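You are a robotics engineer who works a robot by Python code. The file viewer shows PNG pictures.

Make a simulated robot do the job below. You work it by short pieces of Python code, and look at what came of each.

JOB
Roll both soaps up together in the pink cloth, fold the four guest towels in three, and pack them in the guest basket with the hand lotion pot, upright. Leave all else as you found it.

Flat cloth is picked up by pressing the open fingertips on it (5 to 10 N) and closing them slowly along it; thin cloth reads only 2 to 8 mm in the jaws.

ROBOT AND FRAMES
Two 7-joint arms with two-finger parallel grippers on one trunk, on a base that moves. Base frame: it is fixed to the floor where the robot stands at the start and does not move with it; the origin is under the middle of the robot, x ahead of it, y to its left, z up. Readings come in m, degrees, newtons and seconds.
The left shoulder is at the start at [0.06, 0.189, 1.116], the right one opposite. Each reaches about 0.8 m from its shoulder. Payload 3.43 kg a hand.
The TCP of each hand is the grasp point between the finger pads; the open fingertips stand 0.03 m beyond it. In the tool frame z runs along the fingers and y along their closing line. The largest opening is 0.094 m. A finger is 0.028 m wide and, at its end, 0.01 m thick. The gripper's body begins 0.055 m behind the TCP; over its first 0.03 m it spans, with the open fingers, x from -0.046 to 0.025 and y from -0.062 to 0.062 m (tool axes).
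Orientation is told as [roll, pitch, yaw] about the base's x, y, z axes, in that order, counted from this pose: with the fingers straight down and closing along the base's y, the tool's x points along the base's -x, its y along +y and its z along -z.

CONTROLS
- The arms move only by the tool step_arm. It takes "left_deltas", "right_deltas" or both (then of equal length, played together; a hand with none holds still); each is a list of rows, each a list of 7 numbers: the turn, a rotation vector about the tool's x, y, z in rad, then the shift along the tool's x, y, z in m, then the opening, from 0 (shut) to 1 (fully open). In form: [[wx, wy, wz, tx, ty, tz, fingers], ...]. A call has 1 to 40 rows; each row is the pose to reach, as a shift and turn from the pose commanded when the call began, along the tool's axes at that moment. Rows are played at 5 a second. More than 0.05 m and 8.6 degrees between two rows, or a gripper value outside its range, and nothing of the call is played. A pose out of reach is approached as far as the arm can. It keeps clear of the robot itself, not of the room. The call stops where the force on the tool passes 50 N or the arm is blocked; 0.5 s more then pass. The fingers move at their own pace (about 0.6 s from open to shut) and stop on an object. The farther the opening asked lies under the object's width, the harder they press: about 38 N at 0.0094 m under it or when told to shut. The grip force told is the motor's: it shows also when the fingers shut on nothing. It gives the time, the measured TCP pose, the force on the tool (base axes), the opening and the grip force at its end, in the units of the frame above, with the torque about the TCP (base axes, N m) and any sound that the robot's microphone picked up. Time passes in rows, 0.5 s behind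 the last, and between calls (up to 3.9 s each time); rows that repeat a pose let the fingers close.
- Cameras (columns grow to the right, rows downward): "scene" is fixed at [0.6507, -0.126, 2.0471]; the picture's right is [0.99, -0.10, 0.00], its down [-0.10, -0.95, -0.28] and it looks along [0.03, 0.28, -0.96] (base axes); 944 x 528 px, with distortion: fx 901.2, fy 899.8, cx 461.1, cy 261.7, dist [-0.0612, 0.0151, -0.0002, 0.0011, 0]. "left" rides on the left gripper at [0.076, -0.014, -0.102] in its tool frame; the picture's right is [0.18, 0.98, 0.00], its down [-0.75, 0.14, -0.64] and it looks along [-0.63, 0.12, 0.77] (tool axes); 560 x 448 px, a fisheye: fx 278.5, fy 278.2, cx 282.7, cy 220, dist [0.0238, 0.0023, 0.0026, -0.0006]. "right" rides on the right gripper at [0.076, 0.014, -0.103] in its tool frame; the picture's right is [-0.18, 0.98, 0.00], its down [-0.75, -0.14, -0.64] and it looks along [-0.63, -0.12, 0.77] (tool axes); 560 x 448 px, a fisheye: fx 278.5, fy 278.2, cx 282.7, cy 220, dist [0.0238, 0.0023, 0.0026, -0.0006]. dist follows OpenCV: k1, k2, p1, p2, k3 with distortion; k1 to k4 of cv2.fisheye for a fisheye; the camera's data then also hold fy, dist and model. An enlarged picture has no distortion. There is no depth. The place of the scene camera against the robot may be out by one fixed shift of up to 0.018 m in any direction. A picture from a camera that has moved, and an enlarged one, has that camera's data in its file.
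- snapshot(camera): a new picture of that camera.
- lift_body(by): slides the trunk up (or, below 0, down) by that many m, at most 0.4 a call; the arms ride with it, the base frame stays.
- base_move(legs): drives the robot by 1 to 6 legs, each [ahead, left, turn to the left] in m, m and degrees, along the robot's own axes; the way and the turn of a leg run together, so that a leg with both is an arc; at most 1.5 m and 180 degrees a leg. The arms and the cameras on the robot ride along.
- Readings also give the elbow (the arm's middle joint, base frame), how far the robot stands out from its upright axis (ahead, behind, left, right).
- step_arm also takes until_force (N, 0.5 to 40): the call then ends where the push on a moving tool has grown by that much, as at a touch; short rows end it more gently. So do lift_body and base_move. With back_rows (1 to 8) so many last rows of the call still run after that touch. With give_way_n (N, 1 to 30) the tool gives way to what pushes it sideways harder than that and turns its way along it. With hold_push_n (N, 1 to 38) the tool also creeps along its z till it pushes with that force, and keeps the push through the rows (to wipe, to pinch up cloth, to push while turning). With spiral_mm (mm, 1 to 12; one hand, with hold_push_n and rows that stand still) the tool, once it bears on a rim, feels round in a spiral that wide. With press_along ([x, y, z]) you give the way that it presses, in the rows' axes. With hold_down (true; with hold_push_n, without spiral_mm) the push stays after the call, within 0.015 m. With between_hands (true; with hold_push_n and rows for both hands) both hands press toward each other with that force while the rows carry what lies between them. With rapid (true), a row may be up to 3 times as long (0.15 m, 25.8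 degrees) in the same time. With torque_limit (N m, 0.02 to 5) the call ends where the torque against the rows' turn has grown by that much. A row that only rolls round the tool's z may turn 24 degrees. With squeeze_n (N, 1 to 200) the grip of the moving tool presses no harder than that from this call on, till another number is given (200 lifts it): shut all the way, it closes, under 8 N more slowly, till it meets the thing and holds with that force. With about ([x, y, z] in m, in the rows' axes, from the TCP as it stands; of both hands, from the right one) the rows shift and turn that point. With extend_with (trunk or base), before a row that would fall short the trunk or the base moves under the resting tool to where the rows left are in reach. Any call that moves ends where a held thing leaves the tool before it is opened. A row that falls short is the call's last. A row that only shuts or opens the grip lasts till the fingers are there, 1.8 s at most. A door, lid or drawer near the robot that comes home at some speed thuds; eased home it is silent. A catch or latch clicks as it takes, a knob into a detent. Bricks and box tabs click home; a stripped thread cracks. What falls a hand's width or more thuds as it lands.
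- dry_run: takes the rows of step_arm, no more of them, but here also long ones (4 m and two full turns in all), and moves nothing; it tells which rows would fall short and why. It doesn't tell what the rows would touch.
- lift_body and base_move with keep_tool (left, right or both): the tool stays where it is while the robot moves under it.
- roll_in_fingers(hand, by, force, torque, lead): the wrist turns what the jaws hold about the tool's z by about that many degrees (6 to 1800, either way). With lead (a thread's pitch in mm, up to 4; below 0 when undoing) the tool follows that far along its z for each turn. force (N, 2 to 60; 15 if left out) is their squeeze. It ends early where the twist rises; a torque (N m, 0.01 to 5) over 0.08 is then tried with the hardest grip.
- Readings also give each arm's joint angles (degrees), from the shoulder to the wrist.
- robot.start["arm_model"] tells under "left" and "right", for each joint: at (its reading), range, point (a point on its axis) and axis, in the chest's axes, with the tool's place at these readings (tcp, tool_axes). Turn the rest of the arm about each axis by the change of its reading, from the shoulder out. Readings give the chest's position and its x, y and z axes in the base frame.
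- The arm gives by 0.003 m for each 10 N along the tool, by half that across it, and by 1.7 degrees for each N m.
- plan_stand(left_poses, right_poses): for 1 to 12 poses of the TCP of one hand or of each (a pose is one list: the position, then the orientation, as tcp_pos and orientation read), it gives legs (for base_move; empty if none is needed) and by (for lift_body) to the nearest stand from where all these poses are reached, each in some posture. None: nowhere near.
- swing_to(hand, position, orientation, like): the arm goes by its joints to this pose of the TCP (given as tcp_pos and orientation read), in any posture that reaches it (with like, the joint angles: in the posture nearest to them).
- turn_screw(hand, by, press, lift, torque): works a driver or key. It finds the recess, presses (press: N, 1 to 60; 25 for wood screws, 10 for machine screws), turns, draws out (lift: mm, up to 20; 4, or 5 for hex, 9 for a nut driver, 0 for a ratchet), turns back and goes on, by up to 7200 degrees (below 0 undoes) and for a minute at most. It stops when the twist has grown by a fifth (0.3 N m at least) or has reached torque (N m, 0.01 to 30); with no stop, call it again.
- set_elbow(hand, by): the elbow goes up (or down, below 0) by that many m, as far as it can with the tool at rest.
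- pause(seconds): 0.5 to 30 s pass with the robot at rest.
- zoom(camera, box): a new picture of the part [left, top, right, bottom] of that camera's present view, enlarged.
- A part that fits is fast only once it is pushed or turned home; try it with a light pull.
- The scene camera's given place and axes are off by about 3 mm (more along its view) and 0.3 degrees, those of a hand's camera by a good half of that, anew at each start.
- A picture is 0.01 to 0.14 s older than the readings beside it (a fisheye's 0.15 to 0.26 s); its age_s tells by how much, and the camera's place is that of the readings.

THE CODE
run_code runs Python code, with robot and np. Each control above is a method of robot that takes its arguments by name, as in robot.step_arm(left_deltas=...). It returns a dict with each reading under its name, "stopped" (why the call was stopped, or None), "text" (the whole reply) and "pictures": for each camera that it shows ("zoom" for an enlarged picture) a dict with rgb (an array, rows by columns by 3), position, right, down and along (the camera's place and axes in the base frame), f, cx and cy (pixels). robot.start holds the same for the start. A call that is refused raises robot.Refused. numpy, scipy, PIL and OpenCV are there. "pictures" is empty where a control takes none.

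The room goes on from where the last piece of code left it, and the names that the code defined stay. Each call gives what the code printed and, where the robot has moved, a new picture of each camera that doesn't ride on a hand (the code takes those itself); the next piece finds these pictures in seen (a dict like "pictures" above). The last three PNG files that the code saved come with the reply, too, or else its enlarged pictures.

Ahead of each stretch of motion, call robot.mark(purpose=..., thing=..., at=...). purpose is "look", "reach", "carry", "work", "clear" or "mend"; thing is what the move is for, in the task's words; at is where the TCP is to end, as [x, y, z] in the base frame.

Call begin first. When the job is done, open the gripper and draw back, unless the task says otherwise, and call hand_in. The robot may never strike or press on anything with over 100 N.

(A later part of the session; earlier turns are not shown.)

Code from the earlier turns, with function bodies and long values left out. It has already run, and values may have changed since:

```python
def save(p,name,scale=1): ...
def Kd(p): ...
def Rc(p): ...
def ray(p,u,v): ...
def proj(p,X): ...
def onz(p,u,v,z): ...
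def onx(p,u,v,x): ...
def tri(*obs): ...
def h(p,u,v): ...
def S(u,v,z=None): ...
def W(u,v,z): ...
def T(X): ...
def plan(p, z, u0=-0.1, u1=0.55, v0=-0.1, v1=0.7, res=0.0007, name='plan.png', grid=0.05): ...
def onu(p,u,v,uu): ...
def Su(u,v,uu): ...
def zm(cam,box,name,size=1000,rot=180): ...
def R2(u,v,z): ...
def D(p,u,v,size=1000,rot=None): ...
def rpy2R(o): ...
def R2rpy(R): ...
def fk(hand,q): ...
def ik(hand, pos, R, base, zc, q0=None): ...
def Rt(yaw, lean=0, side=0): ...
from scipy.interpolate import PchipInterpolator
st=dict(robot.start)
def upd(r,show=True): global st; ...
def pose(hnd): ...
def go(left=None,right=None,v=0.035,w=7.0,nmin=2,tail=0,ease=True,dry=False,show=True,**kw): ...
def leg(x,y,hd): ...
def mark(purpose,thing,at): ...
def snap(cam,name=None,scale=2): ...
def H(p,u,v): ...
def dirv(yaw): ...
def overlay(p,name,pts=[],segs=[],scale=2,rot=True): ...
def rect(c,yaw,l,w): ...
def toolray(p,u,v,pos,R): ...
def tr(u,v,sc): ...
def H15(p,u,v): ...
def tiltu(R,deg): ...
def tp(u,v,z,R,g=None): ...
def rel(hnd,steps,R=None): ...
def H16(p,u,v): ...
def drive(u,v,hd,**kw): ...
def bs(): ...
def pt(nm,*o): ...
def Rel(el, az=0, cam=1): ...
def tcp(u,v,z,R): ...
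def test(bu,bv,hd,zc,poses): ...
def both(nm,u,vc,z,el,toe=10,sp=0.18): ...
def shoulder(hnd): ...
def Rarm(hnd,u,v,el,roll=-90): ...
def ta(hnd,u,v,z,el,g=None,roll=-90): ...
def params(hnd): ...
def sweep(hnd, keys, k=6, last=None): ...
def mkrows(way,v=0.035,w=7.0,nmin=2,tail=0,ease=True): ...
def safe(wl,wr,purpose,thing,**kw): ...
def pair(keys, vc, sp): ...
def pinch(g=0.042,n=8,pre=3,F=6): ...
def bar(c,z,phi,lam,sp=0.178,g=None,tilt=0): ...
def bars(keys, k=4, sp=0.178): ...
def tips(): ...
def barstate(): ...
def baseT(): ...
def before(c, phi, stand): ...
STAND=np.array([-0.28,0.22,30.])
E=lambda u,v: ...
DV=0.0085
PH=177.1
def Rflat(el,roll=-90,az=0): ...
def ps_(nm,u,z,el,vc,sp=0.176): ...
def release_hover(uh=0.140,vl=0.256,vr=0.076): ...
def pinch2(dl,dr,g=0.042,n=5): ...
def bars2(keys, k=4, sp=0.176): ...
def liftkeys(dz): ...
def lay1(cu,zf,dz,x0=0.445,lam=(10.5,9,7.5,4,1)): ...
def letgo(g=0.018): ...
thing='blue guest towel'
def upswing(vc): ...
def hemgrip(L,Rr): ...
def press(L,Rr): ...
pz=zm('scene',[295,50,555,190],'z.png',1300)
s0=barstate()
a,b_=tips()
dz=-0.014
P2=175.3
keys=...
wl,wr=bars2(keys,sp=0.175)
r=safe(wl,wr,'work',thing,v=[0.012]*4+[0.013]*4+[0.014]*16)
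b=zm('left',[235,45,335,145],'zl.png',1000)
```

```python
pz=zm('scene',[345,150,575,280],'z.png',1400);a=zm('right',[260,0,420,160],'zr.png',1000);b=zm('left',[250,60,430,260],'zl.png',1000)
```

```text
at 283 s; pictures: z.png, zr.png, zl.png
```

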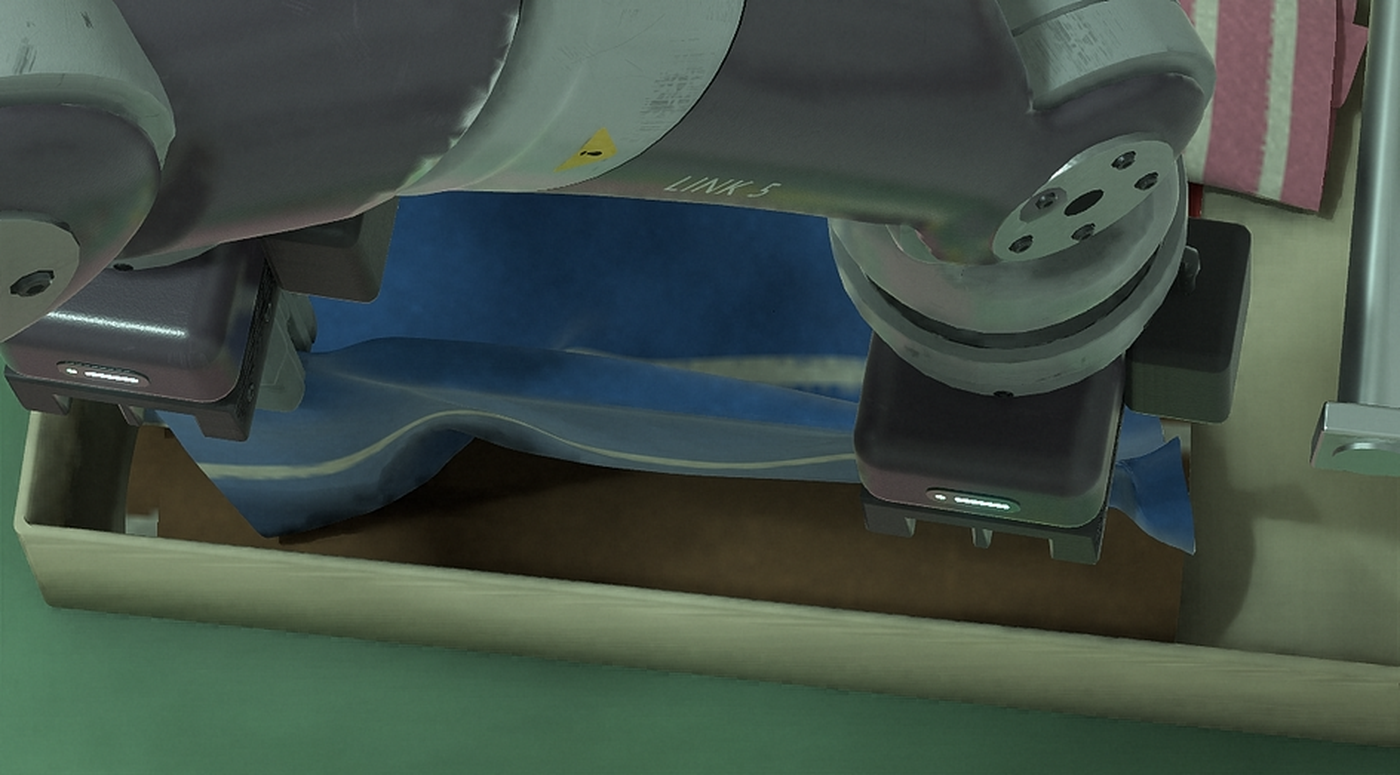

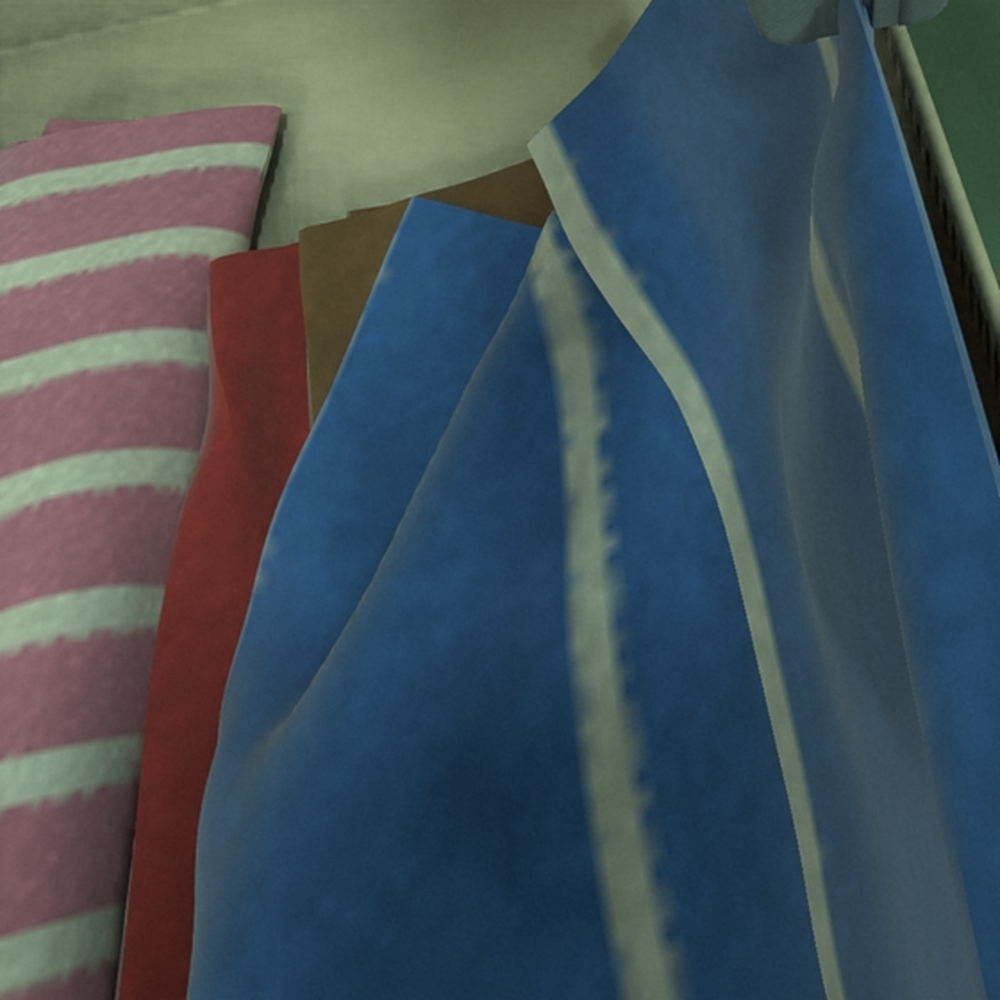

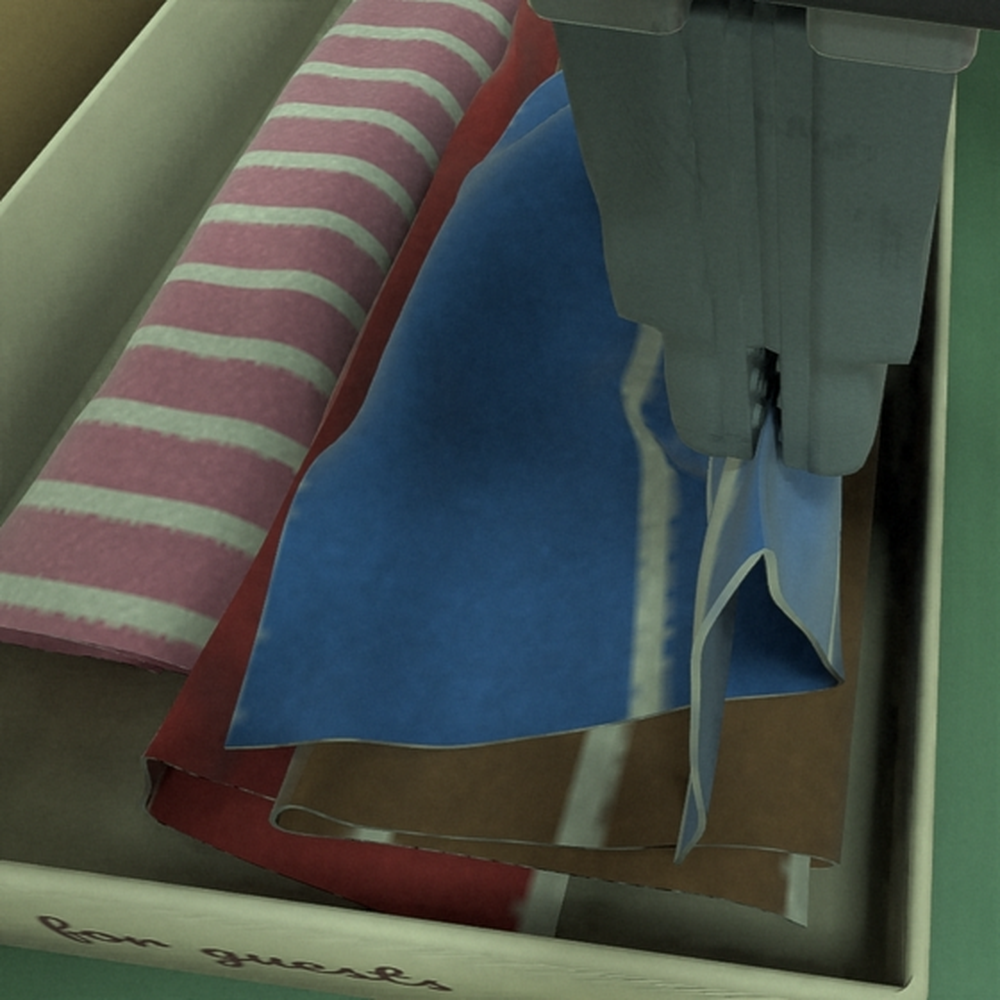

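```python
def bar3(q):
    # cu,cv,z,phi,lamL,lamR,dz,spacing
    return bar(q[:2],q[2]-q[6]/2,q[3],q[4],q[7])[0],bar(q[:2],q[2]+q[6]/2,q[3],q[5],q[7])[1]
def state3():
    s0=barstate();a,b=tips();f=dirv(s0[3]-180)
    lam=[np.degrees(np.arcsin(pose(h)[1][:,2]@f)) for h in ('left','right')]
    return (s0[0],s0[1],s0[2],s0[3],lam[0],lam[1],b[2]-a[2],s0[4])
def bars3(keys,k=4):
    K=np.array([state3()]+list(keys),float);n=len(K)-1;Q=PchipInterpolator(np.arange(n+1),K)(np.arange(1,n*k+1)/k)
    o=[bar3(q) for q in Q];return [a for a,b in o],[b for a,b in o]
print(np.round(state3(),3))
for lr in (6,8):
  for z in (1.02,1.045):
    L,Rr=bar3((0.216,0.455,z,PH,2,lr,0,0.176));test(*baseT(),st['chest position'][2],[('%g %g'%(lr,z),'right',T(Rr[0]),Rr[1])])
keys=[(0.218,0.375,0.95,176.5,3.5,6,-0.003,0.175),(0.217,0.42,1.005,PH,2.5,7.5,-0.003,0.176),(0.216,0.452,1.045,PH,2,8.5,-0.003,0.176)]
wl,wr=bars3(keys);r=go(wl,wr,v=0.018,dry=True)
```

```text
[  0.219   0.332   0.904 176.134   4.701   4.7    -0.003   0.174]
  6 1.02       right err 7.9 margin 0 [-11.  64. -12.  67.  -5.  55.  47.]
  6 1.045      right err 13.1 margin 0 [-11.  61. -12.  69.  -5.  55.  47.]
  8 1.02       right err 3.2 margin 0 [-12.  64. -12.  67.  -7.  55.  49.]
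  8 1.045      right err 8.4 margin 0 [-12.  61. -12.  69.  -7.  55.  48.]
12 rows; right hand would fall short: row 11, 12 (row 11: joint 6 at its end (1 is at the shoulder); short by 0.013 m and 0.0 degrees; the last pose is in reach with the trunk moved by 0.05 m; with extend_with the robot looks for a place from which the rows are in reach)
at 283 s; pictures: scene
```

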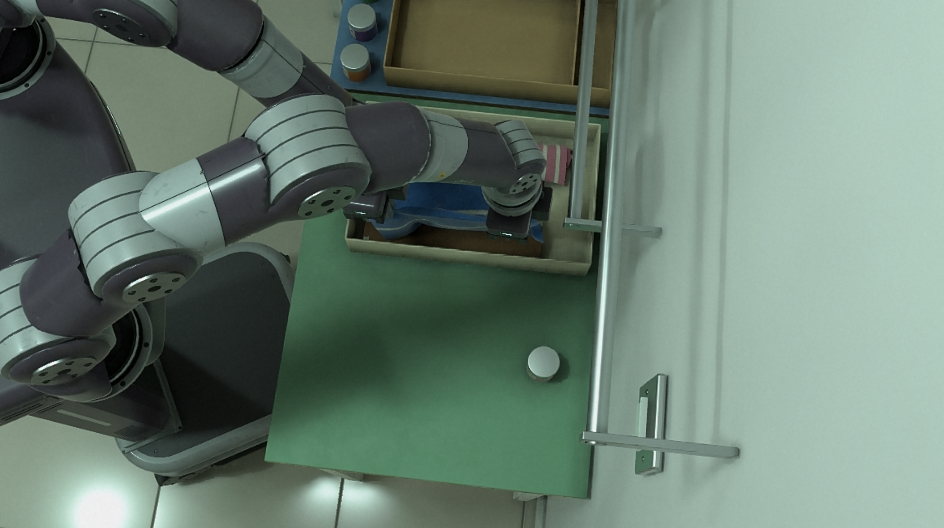

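```python
for zc in (1.21,1.25,1.27,1.29):
    print(zc)
    P=[]
    for nm,q in (('top5',(0.216,0.455,1.045,PH,2,5,0,0.176)),('top7',(0.216,0.455,1.045,PH,2,7,0,0.176)),('touch5',(0.216,0.455,1.02,PH,2,5,0,0.176)),('end',(0.219,0.42,0.818,PH,1,1,0,0.176)),('nudge',(0.219,0.44,0.83,PH,1,1,0,0.176))):
        L,Rr=bar3(q);P.append((nm,'right',T(Rr[0]),Rr[1]))
    test(*baseT(),zc,P)
```

```text
1.21
  top5         right err 15.8 margin 0 [-11.  61. -12.  69.  -4.  55.  46.]
  top7         right err 11.1 margin 0 [-12.  61. -12.  69.  -6.  55.  48.]
  touch5       right err 10.5 margin 0 [-11.  64. -12.  67.  -4.  55.  46.]
  end          right err 0.0 margin 6 [-7. 86. -1. 45. -1. 49. 40.]
  nudge        right err 0.0 margin 1 [-8. 89. -3. 39. -1. 54. 42.]
1.25
  top5         right err 7.7 margin 0 [-11.  66. -12.  66.  -4.  55.  46.]
  top7         right err 3.0 margin 0 [-12.  66. -12.  65.  -6.  55.  48.]
  touch5       right err 3.4 margin 0 [-11.  70. -12.  63.  -4.  55.  46.]
  end          right err 0.0 margin 4 [-7. 96. -3. 36. -1. 51. 40.]
  nudge        right err 1.6 margin 0 [ -8. 101. -12.  35.  -1.  55.  42.]
1.27
  top5         right err 4.2 margin 0 [-11.  69. -12.  64.  -4.  55.  46.]
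  top7         right err 0.0 margin 0 [-12.  65.  -3.  59.  -6.  55.  48.]
  touch5       right err 0.4 margin 0 [-11.  73. -12.  61.  -4.  55.  46.]
  end          right err 0.0 margin 1 [ -7. 103.  -7.  29.  -1.  54.  40.]
  nudge        right err 4.4 margin 0 [ -8. 106. -12.  30.  -1.  55.  42.]
1.29
  top5         right err 1.1 margin 0 [-11.  72. -12.  61.  -4.  55.  46.]
  top7         right err 0.0 margin 2 [-12.  65.   0.  57.  -6.  53.  48.]
  touch5       right err 0.0 margin 1 [-11.  70.  -1.  53.  -4.  54.  47.]
  end          right err 3.4 margin 0 [ -7. 111. -12.  25.  -1.  55.  40.]
  nudge        right err 8.4 margin 0 [ -8. 110. -12.  25.  -1.  55.  42.]
at 283 s; pictures: none, as the robot has not moved
```

```python
keys=[(0.218,0.375,0.95,176.5,4,7,-0.003,0.175),(0.217,0.42,1.003,PH,3.5,9.5,-0.002,0.176),(0.215,0.452,1.045,PH,4,11,0.0,0.176)]
wl,wr=bars3(keys)
r=safe(wl,wr,'mend',thing,v=0.016)
pl=snap('left','l.png');pz=zm('scene',[325,50,585,220],'z.png',1300);b=zm('left',[235,30,335,140],'zl.png',900);print(tips(),state3())
```

```text
14 rows; every row is in reach
t 287.5 stopped None
  left T [0.1251 0.4573 1.074 ] rpy [-0.1, -3.9, -15.7] F [0.5, 0.0, 0.0] w 0.0022 gf 22.8 q [-24.3, 29.1, 16.4, 87.7, 1.0, 42.9, -9.6]
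  right T [0.298  0.4476 1.0737] rpy [-0.2, -10.9, -15.4] F [-1.0, 0.0, -0.1] w 0.0025 gf 23.3 q [-12.7, 52.3, 4.5, 60.5, -9.7, 55.5, 50.6]
   left joints allow a turn about the tool's z of: [160.0, -180.0] | right joints allow a turn about the tool's z of: [120.0, -220.0]
[array([0.1272, 0.4571, 1.0441]), array([0.3037, 0.4472, 1.0442])] (np.float64(0.21543322926679548), np.float64(0.4521574477652701), np.float64(1.044155467656842), np.float64(176.77695233926033), np.float64(3.900200300126973), np.float64(10.901135859810218), np.float64(0.0001719008702401048), np.float64(0.17679003735631102))
at 288 s; pictures: scene, l.png, z.png, zl.png
```

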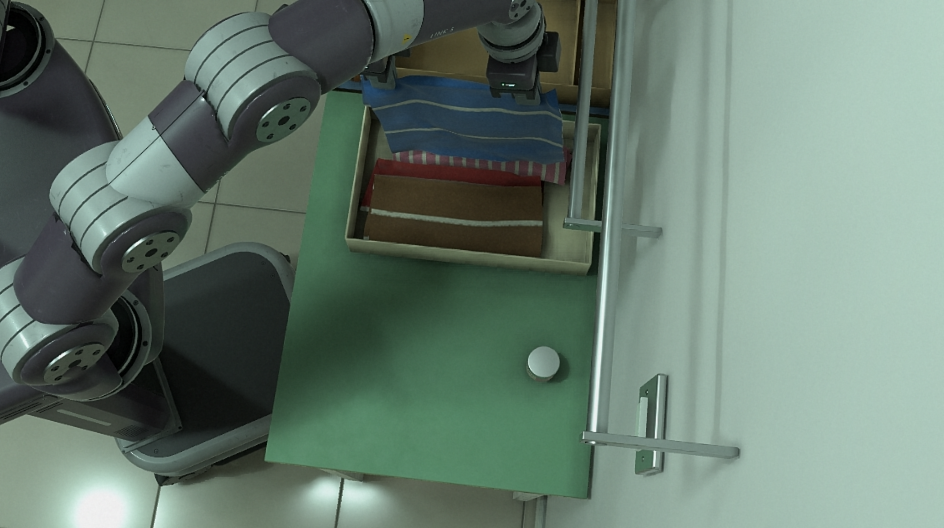

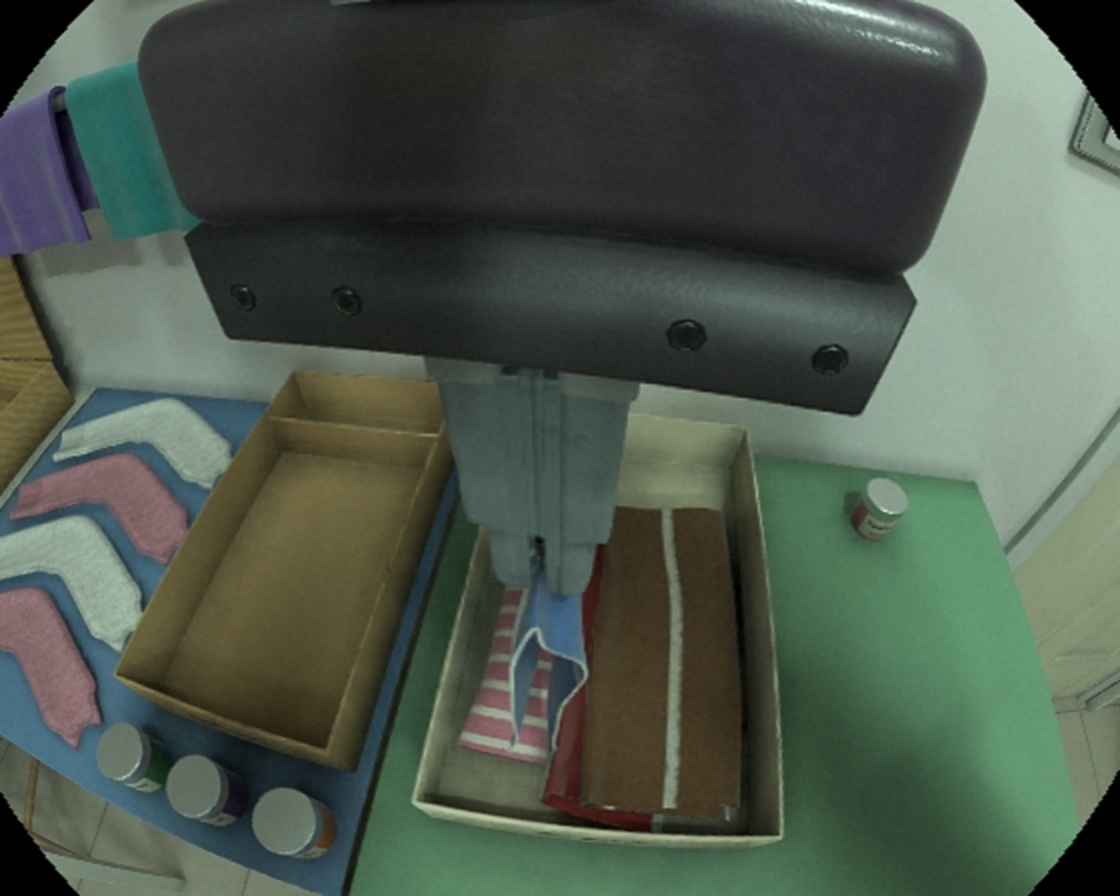

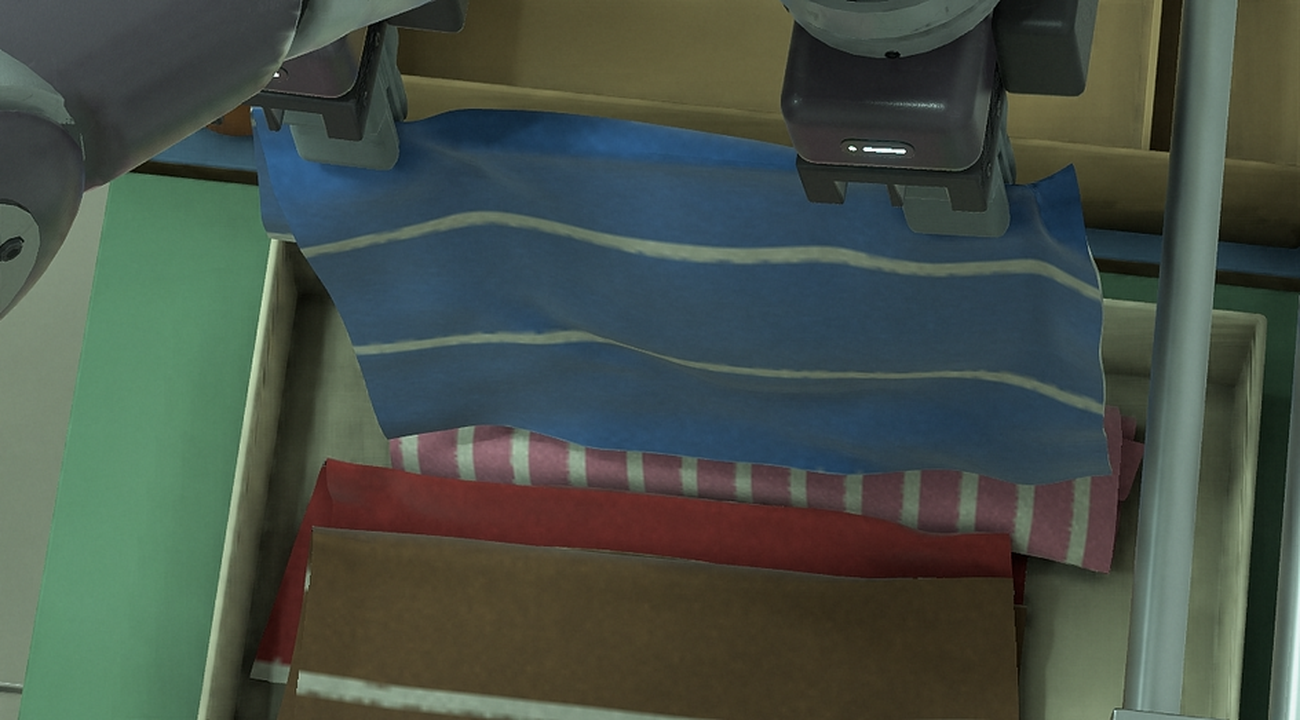

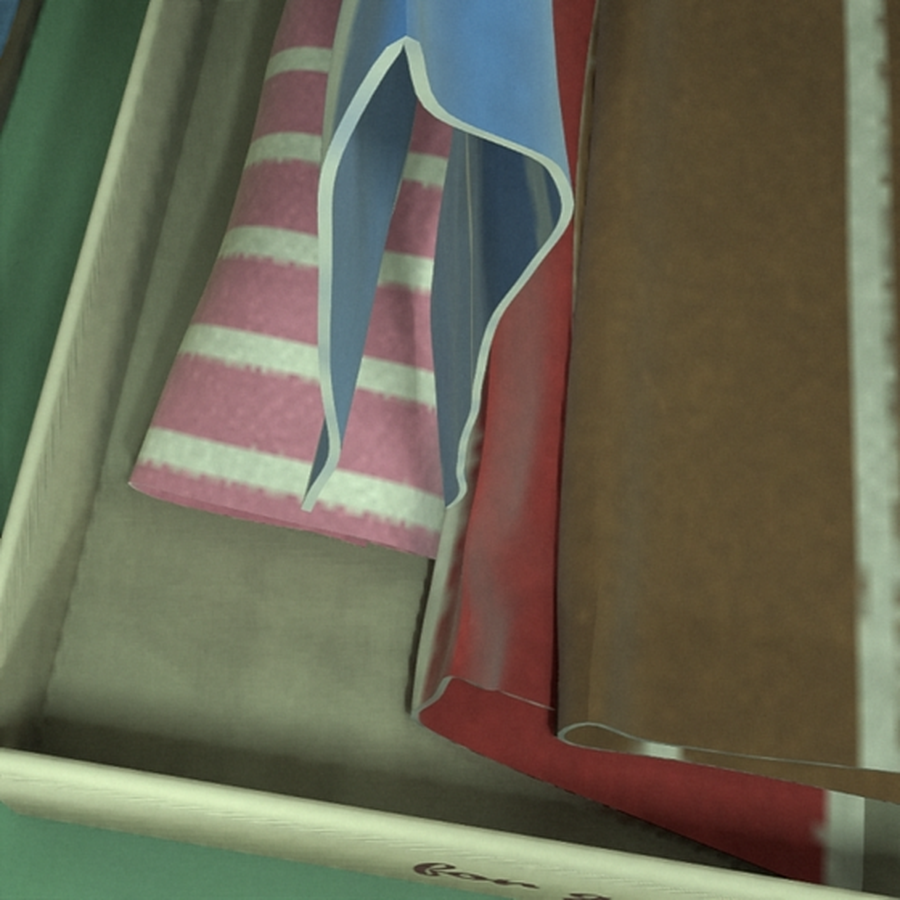

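```python
for z in (0.82,0.835): print(z,[T(onz(*D(pz,x,y,1300),z))[:2].round(4).tolist() for x,y in ((387,438),(500,425),(700,457),(850,473),(1030,484),(1111,473))])
print('near corner',T(tri(D(pz,387,438,1300),D(b,448,507,900))[0]),'C corner',T(tri(D(pz,268,237,1300),D(b,307,510,900))[0]))
print('brown top',[T(tri(D(pz,312,528,1300),D(b,560,732,900))[0])],'red ridge',T(tri(D(pz,328,460,1300),D(b,452,678,900))[0]))
```

```text
0.82 [[0.1201, 0.4585], [0.1587, 0.4681], [0.2297, 0.4644], [0.2824, 0.4646], [0.3452, 0.4679], [0.3729, 0.4754]]
0.835 [[0.1221, 0.4523], [0.1602, 0.4617], [0.2304, 0.4581], [0.2824, 0.4583], [0.3444, 0.4615], [0.3718, 0.4689]]
near corner [0.1217 0.4557 0.8282] C corner [0.0905 0.4682 0.9507]
brown top [array([0.0964, 0.4318, 0.7966])] red ridge [0.0999 0.4519 0.8111]
at 288 s; pictures: none, as the robot has not moved
```

```python
keys=[(0.203,0.459-DV,1.036,PH,3.5,10,-0.005,0.176),(0.202,0.451-DV,1.024,PH,3.5,9.5,-0.006,0.176),(0.203,0.427-DV,1.008,PH,3,8.5,-0.006,0.176),(0.207,0.388-DV,0.974,PH,3,6.5,-0.006,0.176),(0.212,0.353-DV,0.934,176.5,2.5,5,-0.005,0.176),(0.215,0.341-DV,0.907,176,2,4,-0.003,0.176)]
wl,wr=bars3(keys)
r=safe(wl,wr,'work',thing,v=[0.007]*4+[0.009]*4+[0.012]*4+[0.014]*12)
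pl=snap('left','l.png');pr=snap('right','r.png');b=zm('left',[235,45,335,145],'zl.png',1000);print(tips())
```

```text
18 rows; every row is in reach
t 292.5 stopped None
  left T [0.1268 0.3375 0.9385] rpy [-0.2, -2.2, -16.3] F [1.5, -0.6, 0.1] w 0.0022 gf 23.1 q [-39.7, 44.6, 23.8, 78.9, -0.2, 30.4, 6.1]
  right T [0.3008 0.326  0.9351] rpy [0.2, -4.0, -16.7] F [-2.0, 0.6, -0.1] w 0.0025 gf 23.6 q [0.3, 55.8, 10.9, 76.0, -3.9, 33.8, 37.1]
   left joints allow a turn about the tool's z of: [170.0, -160.0] | right joints allow a turn about the tool's z of: [130.0, -210.0]
[array([0.128 , 0.3373, 0.9085]), array([0.3029, 0.3259, 0.9052])]
at 293 s; pictures: scene, l.png, r.png, zl.png
```

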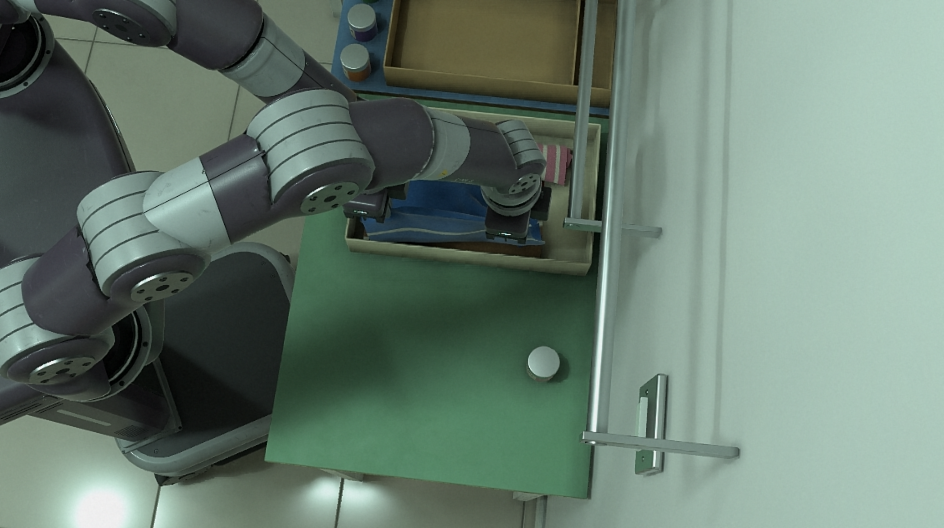

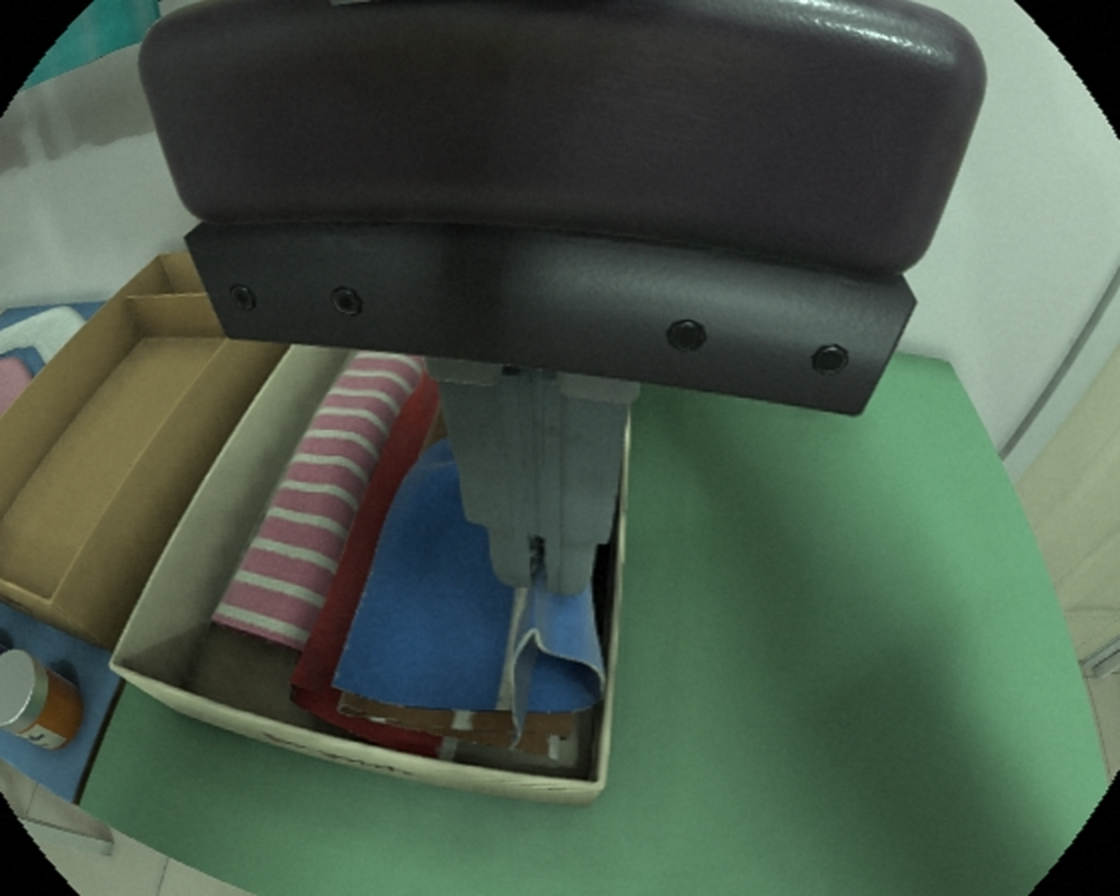

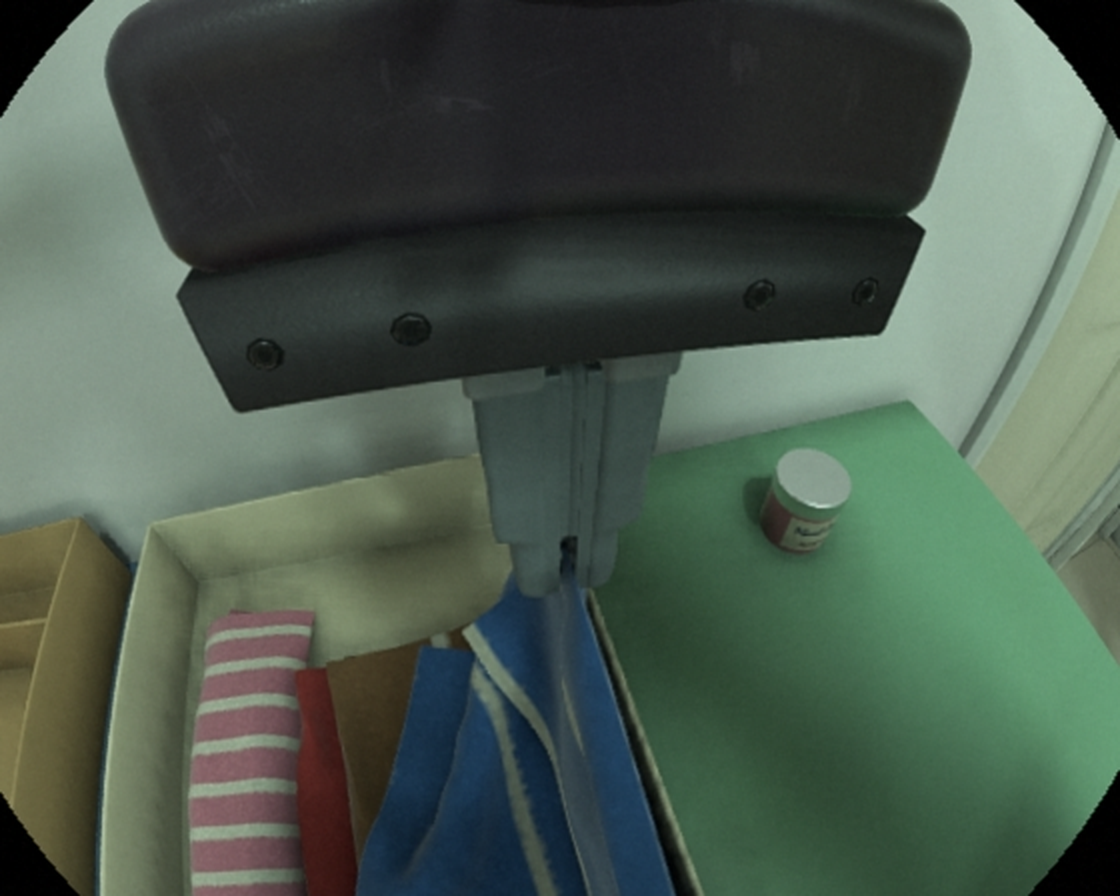

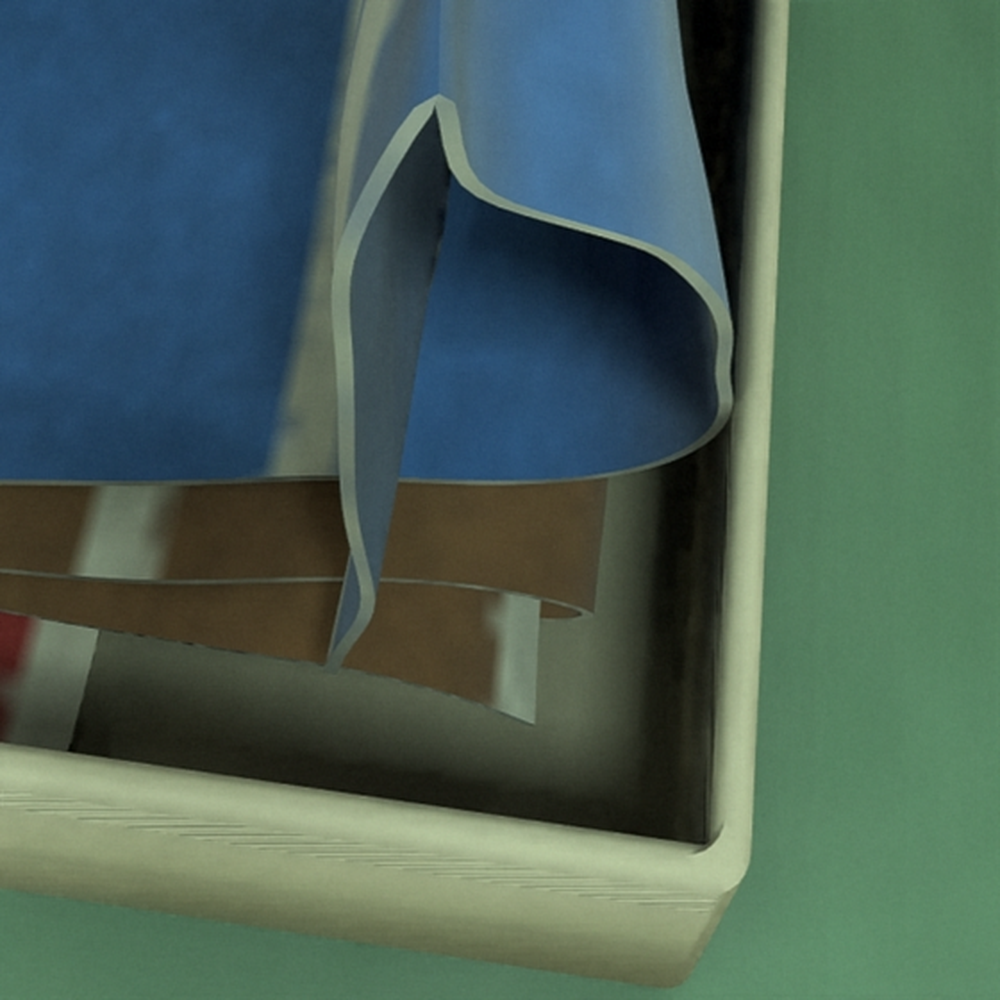

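```python
pz=zm('scene',[345,150,575,280],'z.png',1400);a=zm('right',[250,0,410,160],'zr.png',1000);b=zm('left',[270,110,410,260],'zl.png',1000)
print('R',[T(onz(*H(pr,*q),0.796))[:2].round(4).tolist() for q in [(420,648),(400,745),(365,850),(472,668),(440,820),(465,632)]])
print('L',[T(onz(*H(pl,*q),0.799))[:2].round(4).tolist() for q in [(335,685),(385,525),(420,455),(505,708)]])
```

```text
R [[0.3366, 0.3827], [0.2918, 0.3979], [0.2486, 0.4193], [0.3214, 0.3605], [0.2565, 0.3864], [0.3402, 0.3605]]
L [[0.1074, 0.4332], [0.198, 0.4351], [0.2494, 0.4297], [0.1114, 0.3551]]
at 293 s; pictures: z.png, zr.png, zl.png
```

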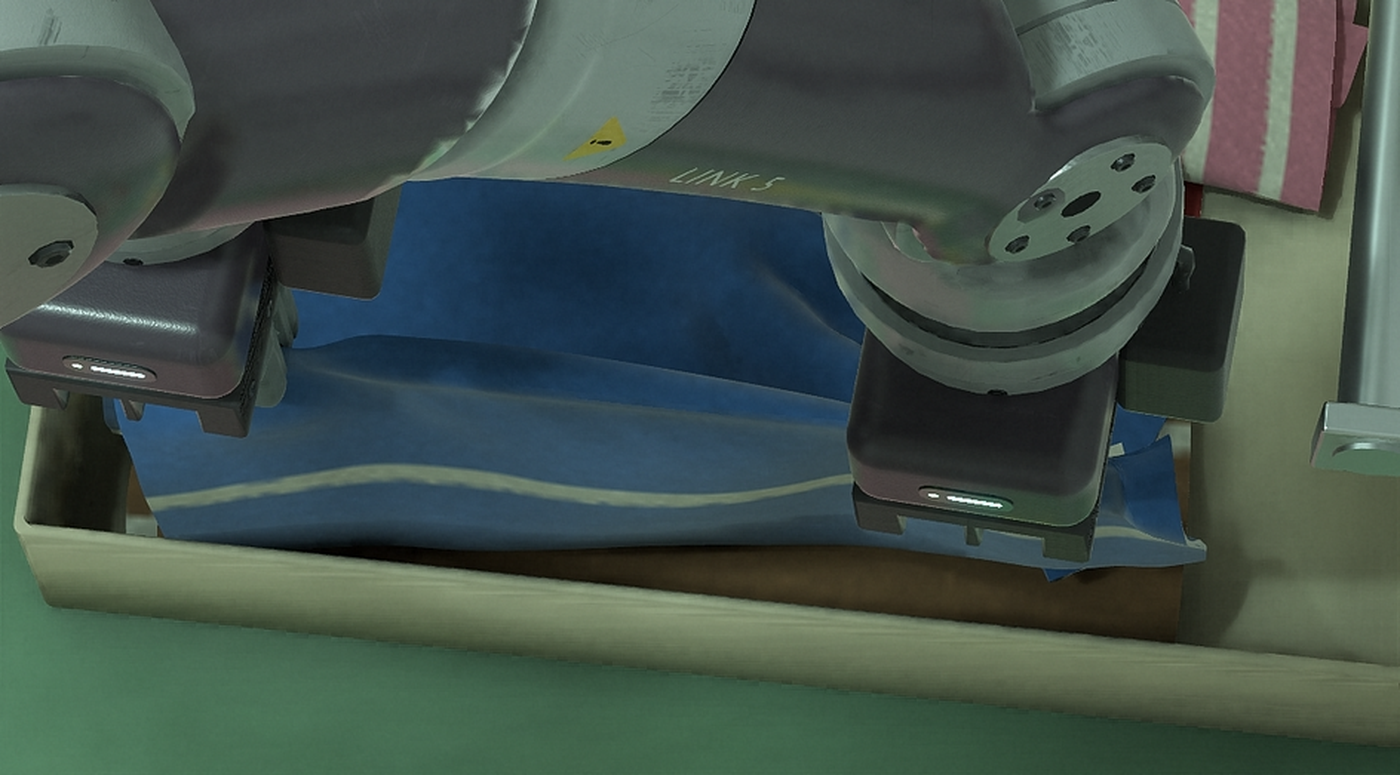

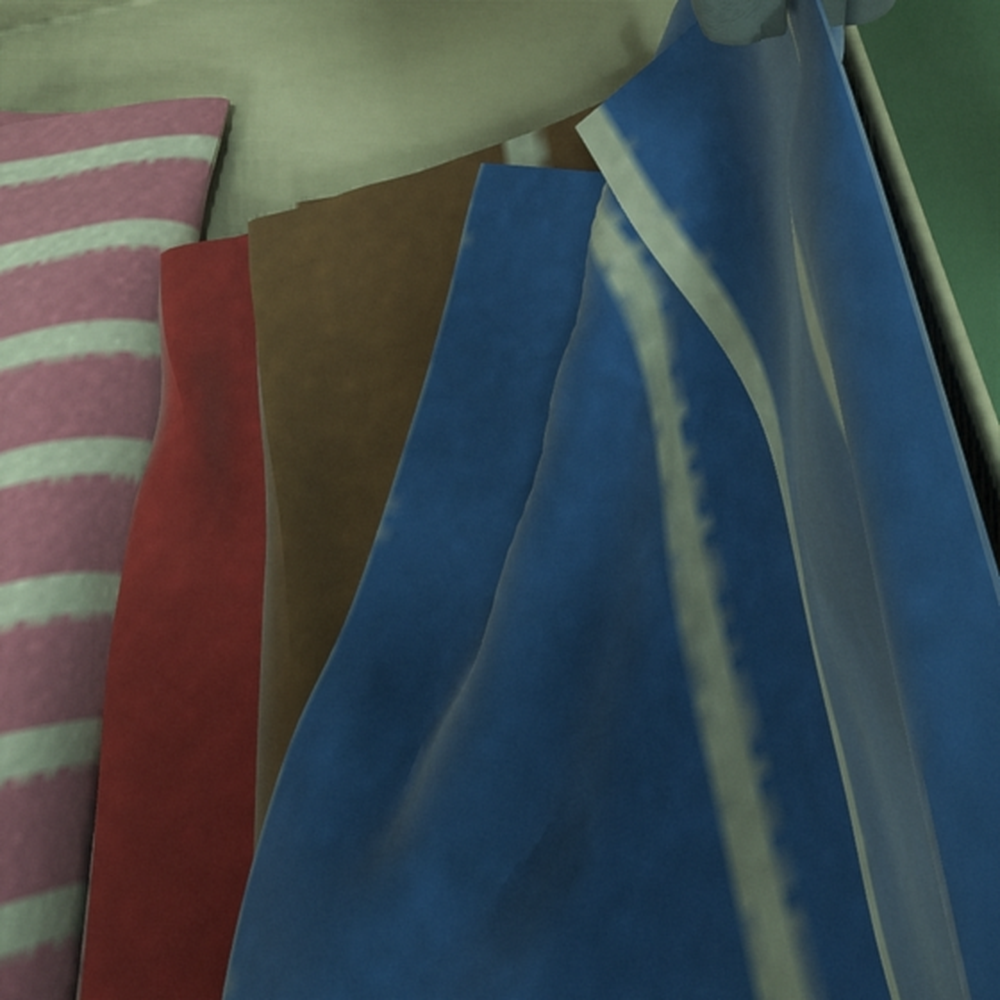

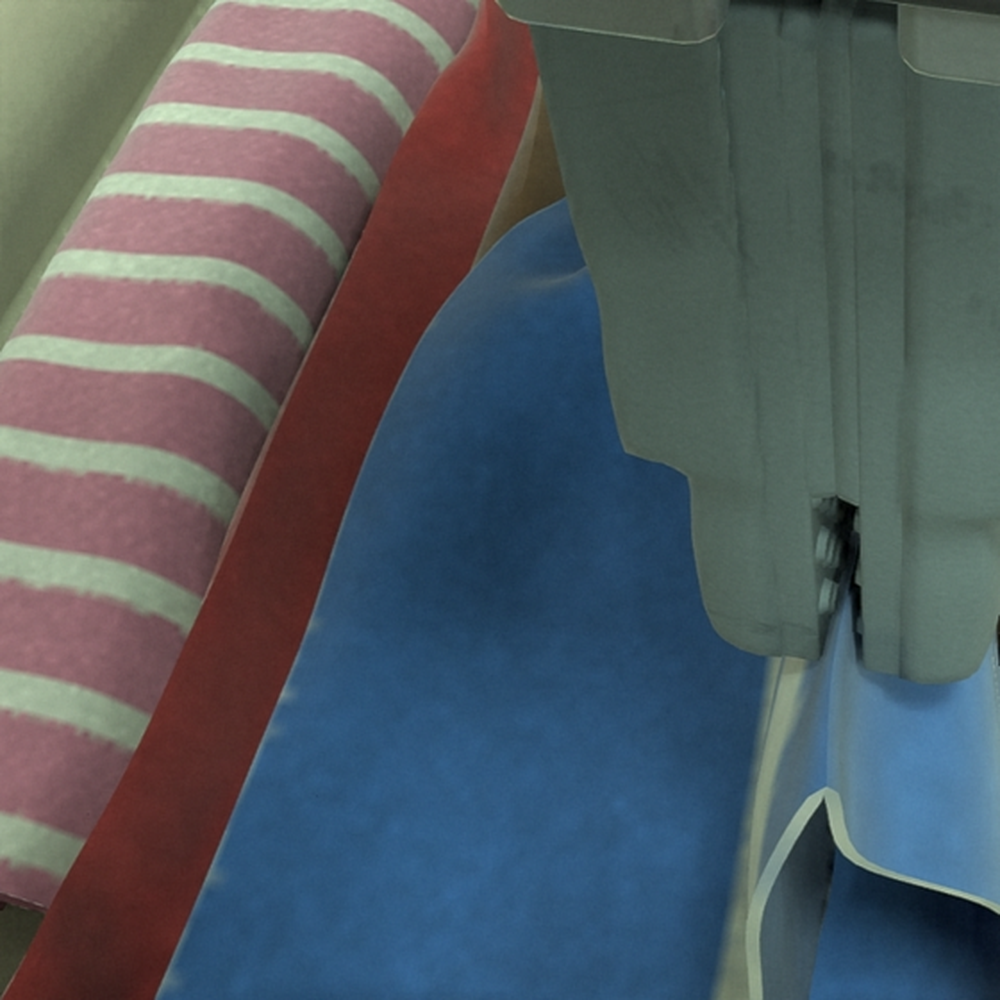

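```python
def bar3(q):
    # cu,cv,z,phi,lamL,lamR,dz,spacing,tilt
    return bar(q[:2],q[2]-q[6]/2,q[3],q[4],q[7],None,q[8])[0],bar(q[:2],q[2]+q[6]/2,q[3],q[5],q[7],None,q[8])[1]
def state3():
    s0=barstate();a,b=tips();f=dirv(s0[3]-180);l=dirv(s0[3]-90)
    lam=[np.degrees(np.arcsin(pose(h)[1][:,2]@f)) for h in ('left','right')]
    tl=np.mean([-np.degrees(np.arctan2(pose(h)[1][:,2]@l,-pose(h)[1][2,2])) for h in ('left','right')])
    return (s0[0],s0[1],s0[2],s0[3],lam[0],lam[1],b[2]-a[2],s0[4],tl)
print(np.round(state3(),3))
P=[]
for tl in (-10,-14,-18):
  for lr in (0,3):
    L,Rr=bar3((0.208,0.445,1.04,PH,0,lr,-0.014,0.176,tl));P+=[('%g %g'%(tl,lr),'right',T(Rr[0]),Rr[1])]
P+=[('left','left',T(L[0]),L[1])]
test(*baseT(),st['chest position'][2],P)
keys=[(0.213,0.372,0.95,176.5,1,2.5,-0.008,0.175,-5),(0.210,0.415,1.0,PH,0,1.5,-0.012,0.175,-11),(0.208,0.445,1.04,PH,0,1,-0.014,0.175,-16)]
wl,wr=bars3(keys);r=go(wl,wr,v=0.016,dry=True)
```

```text
[  0.215   0.332   0.907 176.276   2.2     4.001  -0.003   0.175   0.013]
  -10 0        right err 0.0 margin 1 [-6. 55.  0. 64. 10. 54. 34.]
  -10 3        right err 0.0 margin 5 [-7. 52.  2. 68.  7. 50. 36.]
  -14 0        right err 0.0 margin 5 [-5. 52.  2. 68. 14. 50. 29.]
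  -14 3        right err 0.0 margin 10 [-6. 50.  3. 71. 13. 45. 31.]
  -18 0        right err 0.0 margin 9 [-3. 50.  3. 71. 20. 46. 24.]
  -18 3        right err 0.0 margin 14 [-4. 48.  5. 74. 19. 41. 25.]
  left         left  err 0.0 margin 7 [-35.  38.   3.  94. -24.  48.  19.]
13 rows; every row is in reach
at 293 s; pictures: scene
```

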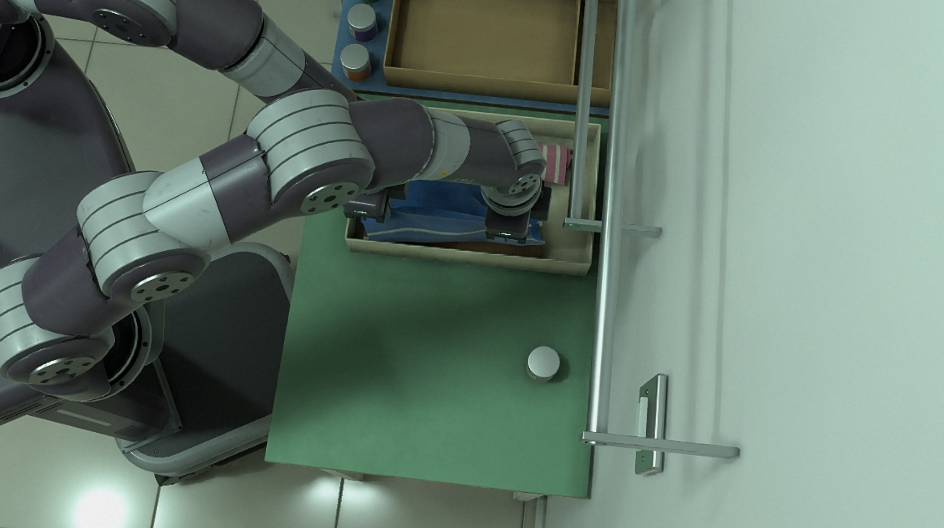

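```python
keys=[(0.213,0.372,0.95,176.5,1,2.5,-0.007,0.175,-4),(0.210,0.415,1.0,PH,0,1.5,-0.010,0.175,-10),(0.208,0.445,1.042,PH,0,1,-0.012,0.175,-14)]
wl,wr=bars3(keys)
r=safe(wl,wr,'mend',thing,v=0.016)
pl=snap('left','l.png');pz=zm('scene',[325,50,585,220],'z.png',1300);b=zm('left',[215,30,345,160],'zl.png',900);print(tips(),np.round(state3(),3))
```

```text
13 rows; every row is in reach
t 295.5 stopped None
  left T [0.1208 0.4427 1.0782] rpy [14.1, 0.3, -15.7] F [0.3, -0.4, 0.3] w 0.0022 gf 23.3 q [-32.9, 29.1, 18.5, 84.7, -18.9, 49.3, 12.2]
  right T [0.2949 0.4343 1.0652] rpy [13.8, -0.9, -15.8] F [0.3, 0.0, -0.1] w 0.0025 gf 23.0 q [-5.2, 49.9, 3.5, 69.4, 13.6, 48.5, 30.1]
   left joints allow a turn about the tool's z of: [180.0, -160.0] | right joints allow a turn about the tool's z of: [140.0, -200.0]
[array([0.1211, 0.45  , 1.0491]), array([0.2957, 0.4414, 1.0361])] [  0.208   0.446   1.043 177.172  -0.225   0.963  -0.013   0.175 -13.949]
at 297 s; pictures: scene, l.png, z.png, zl.png
```

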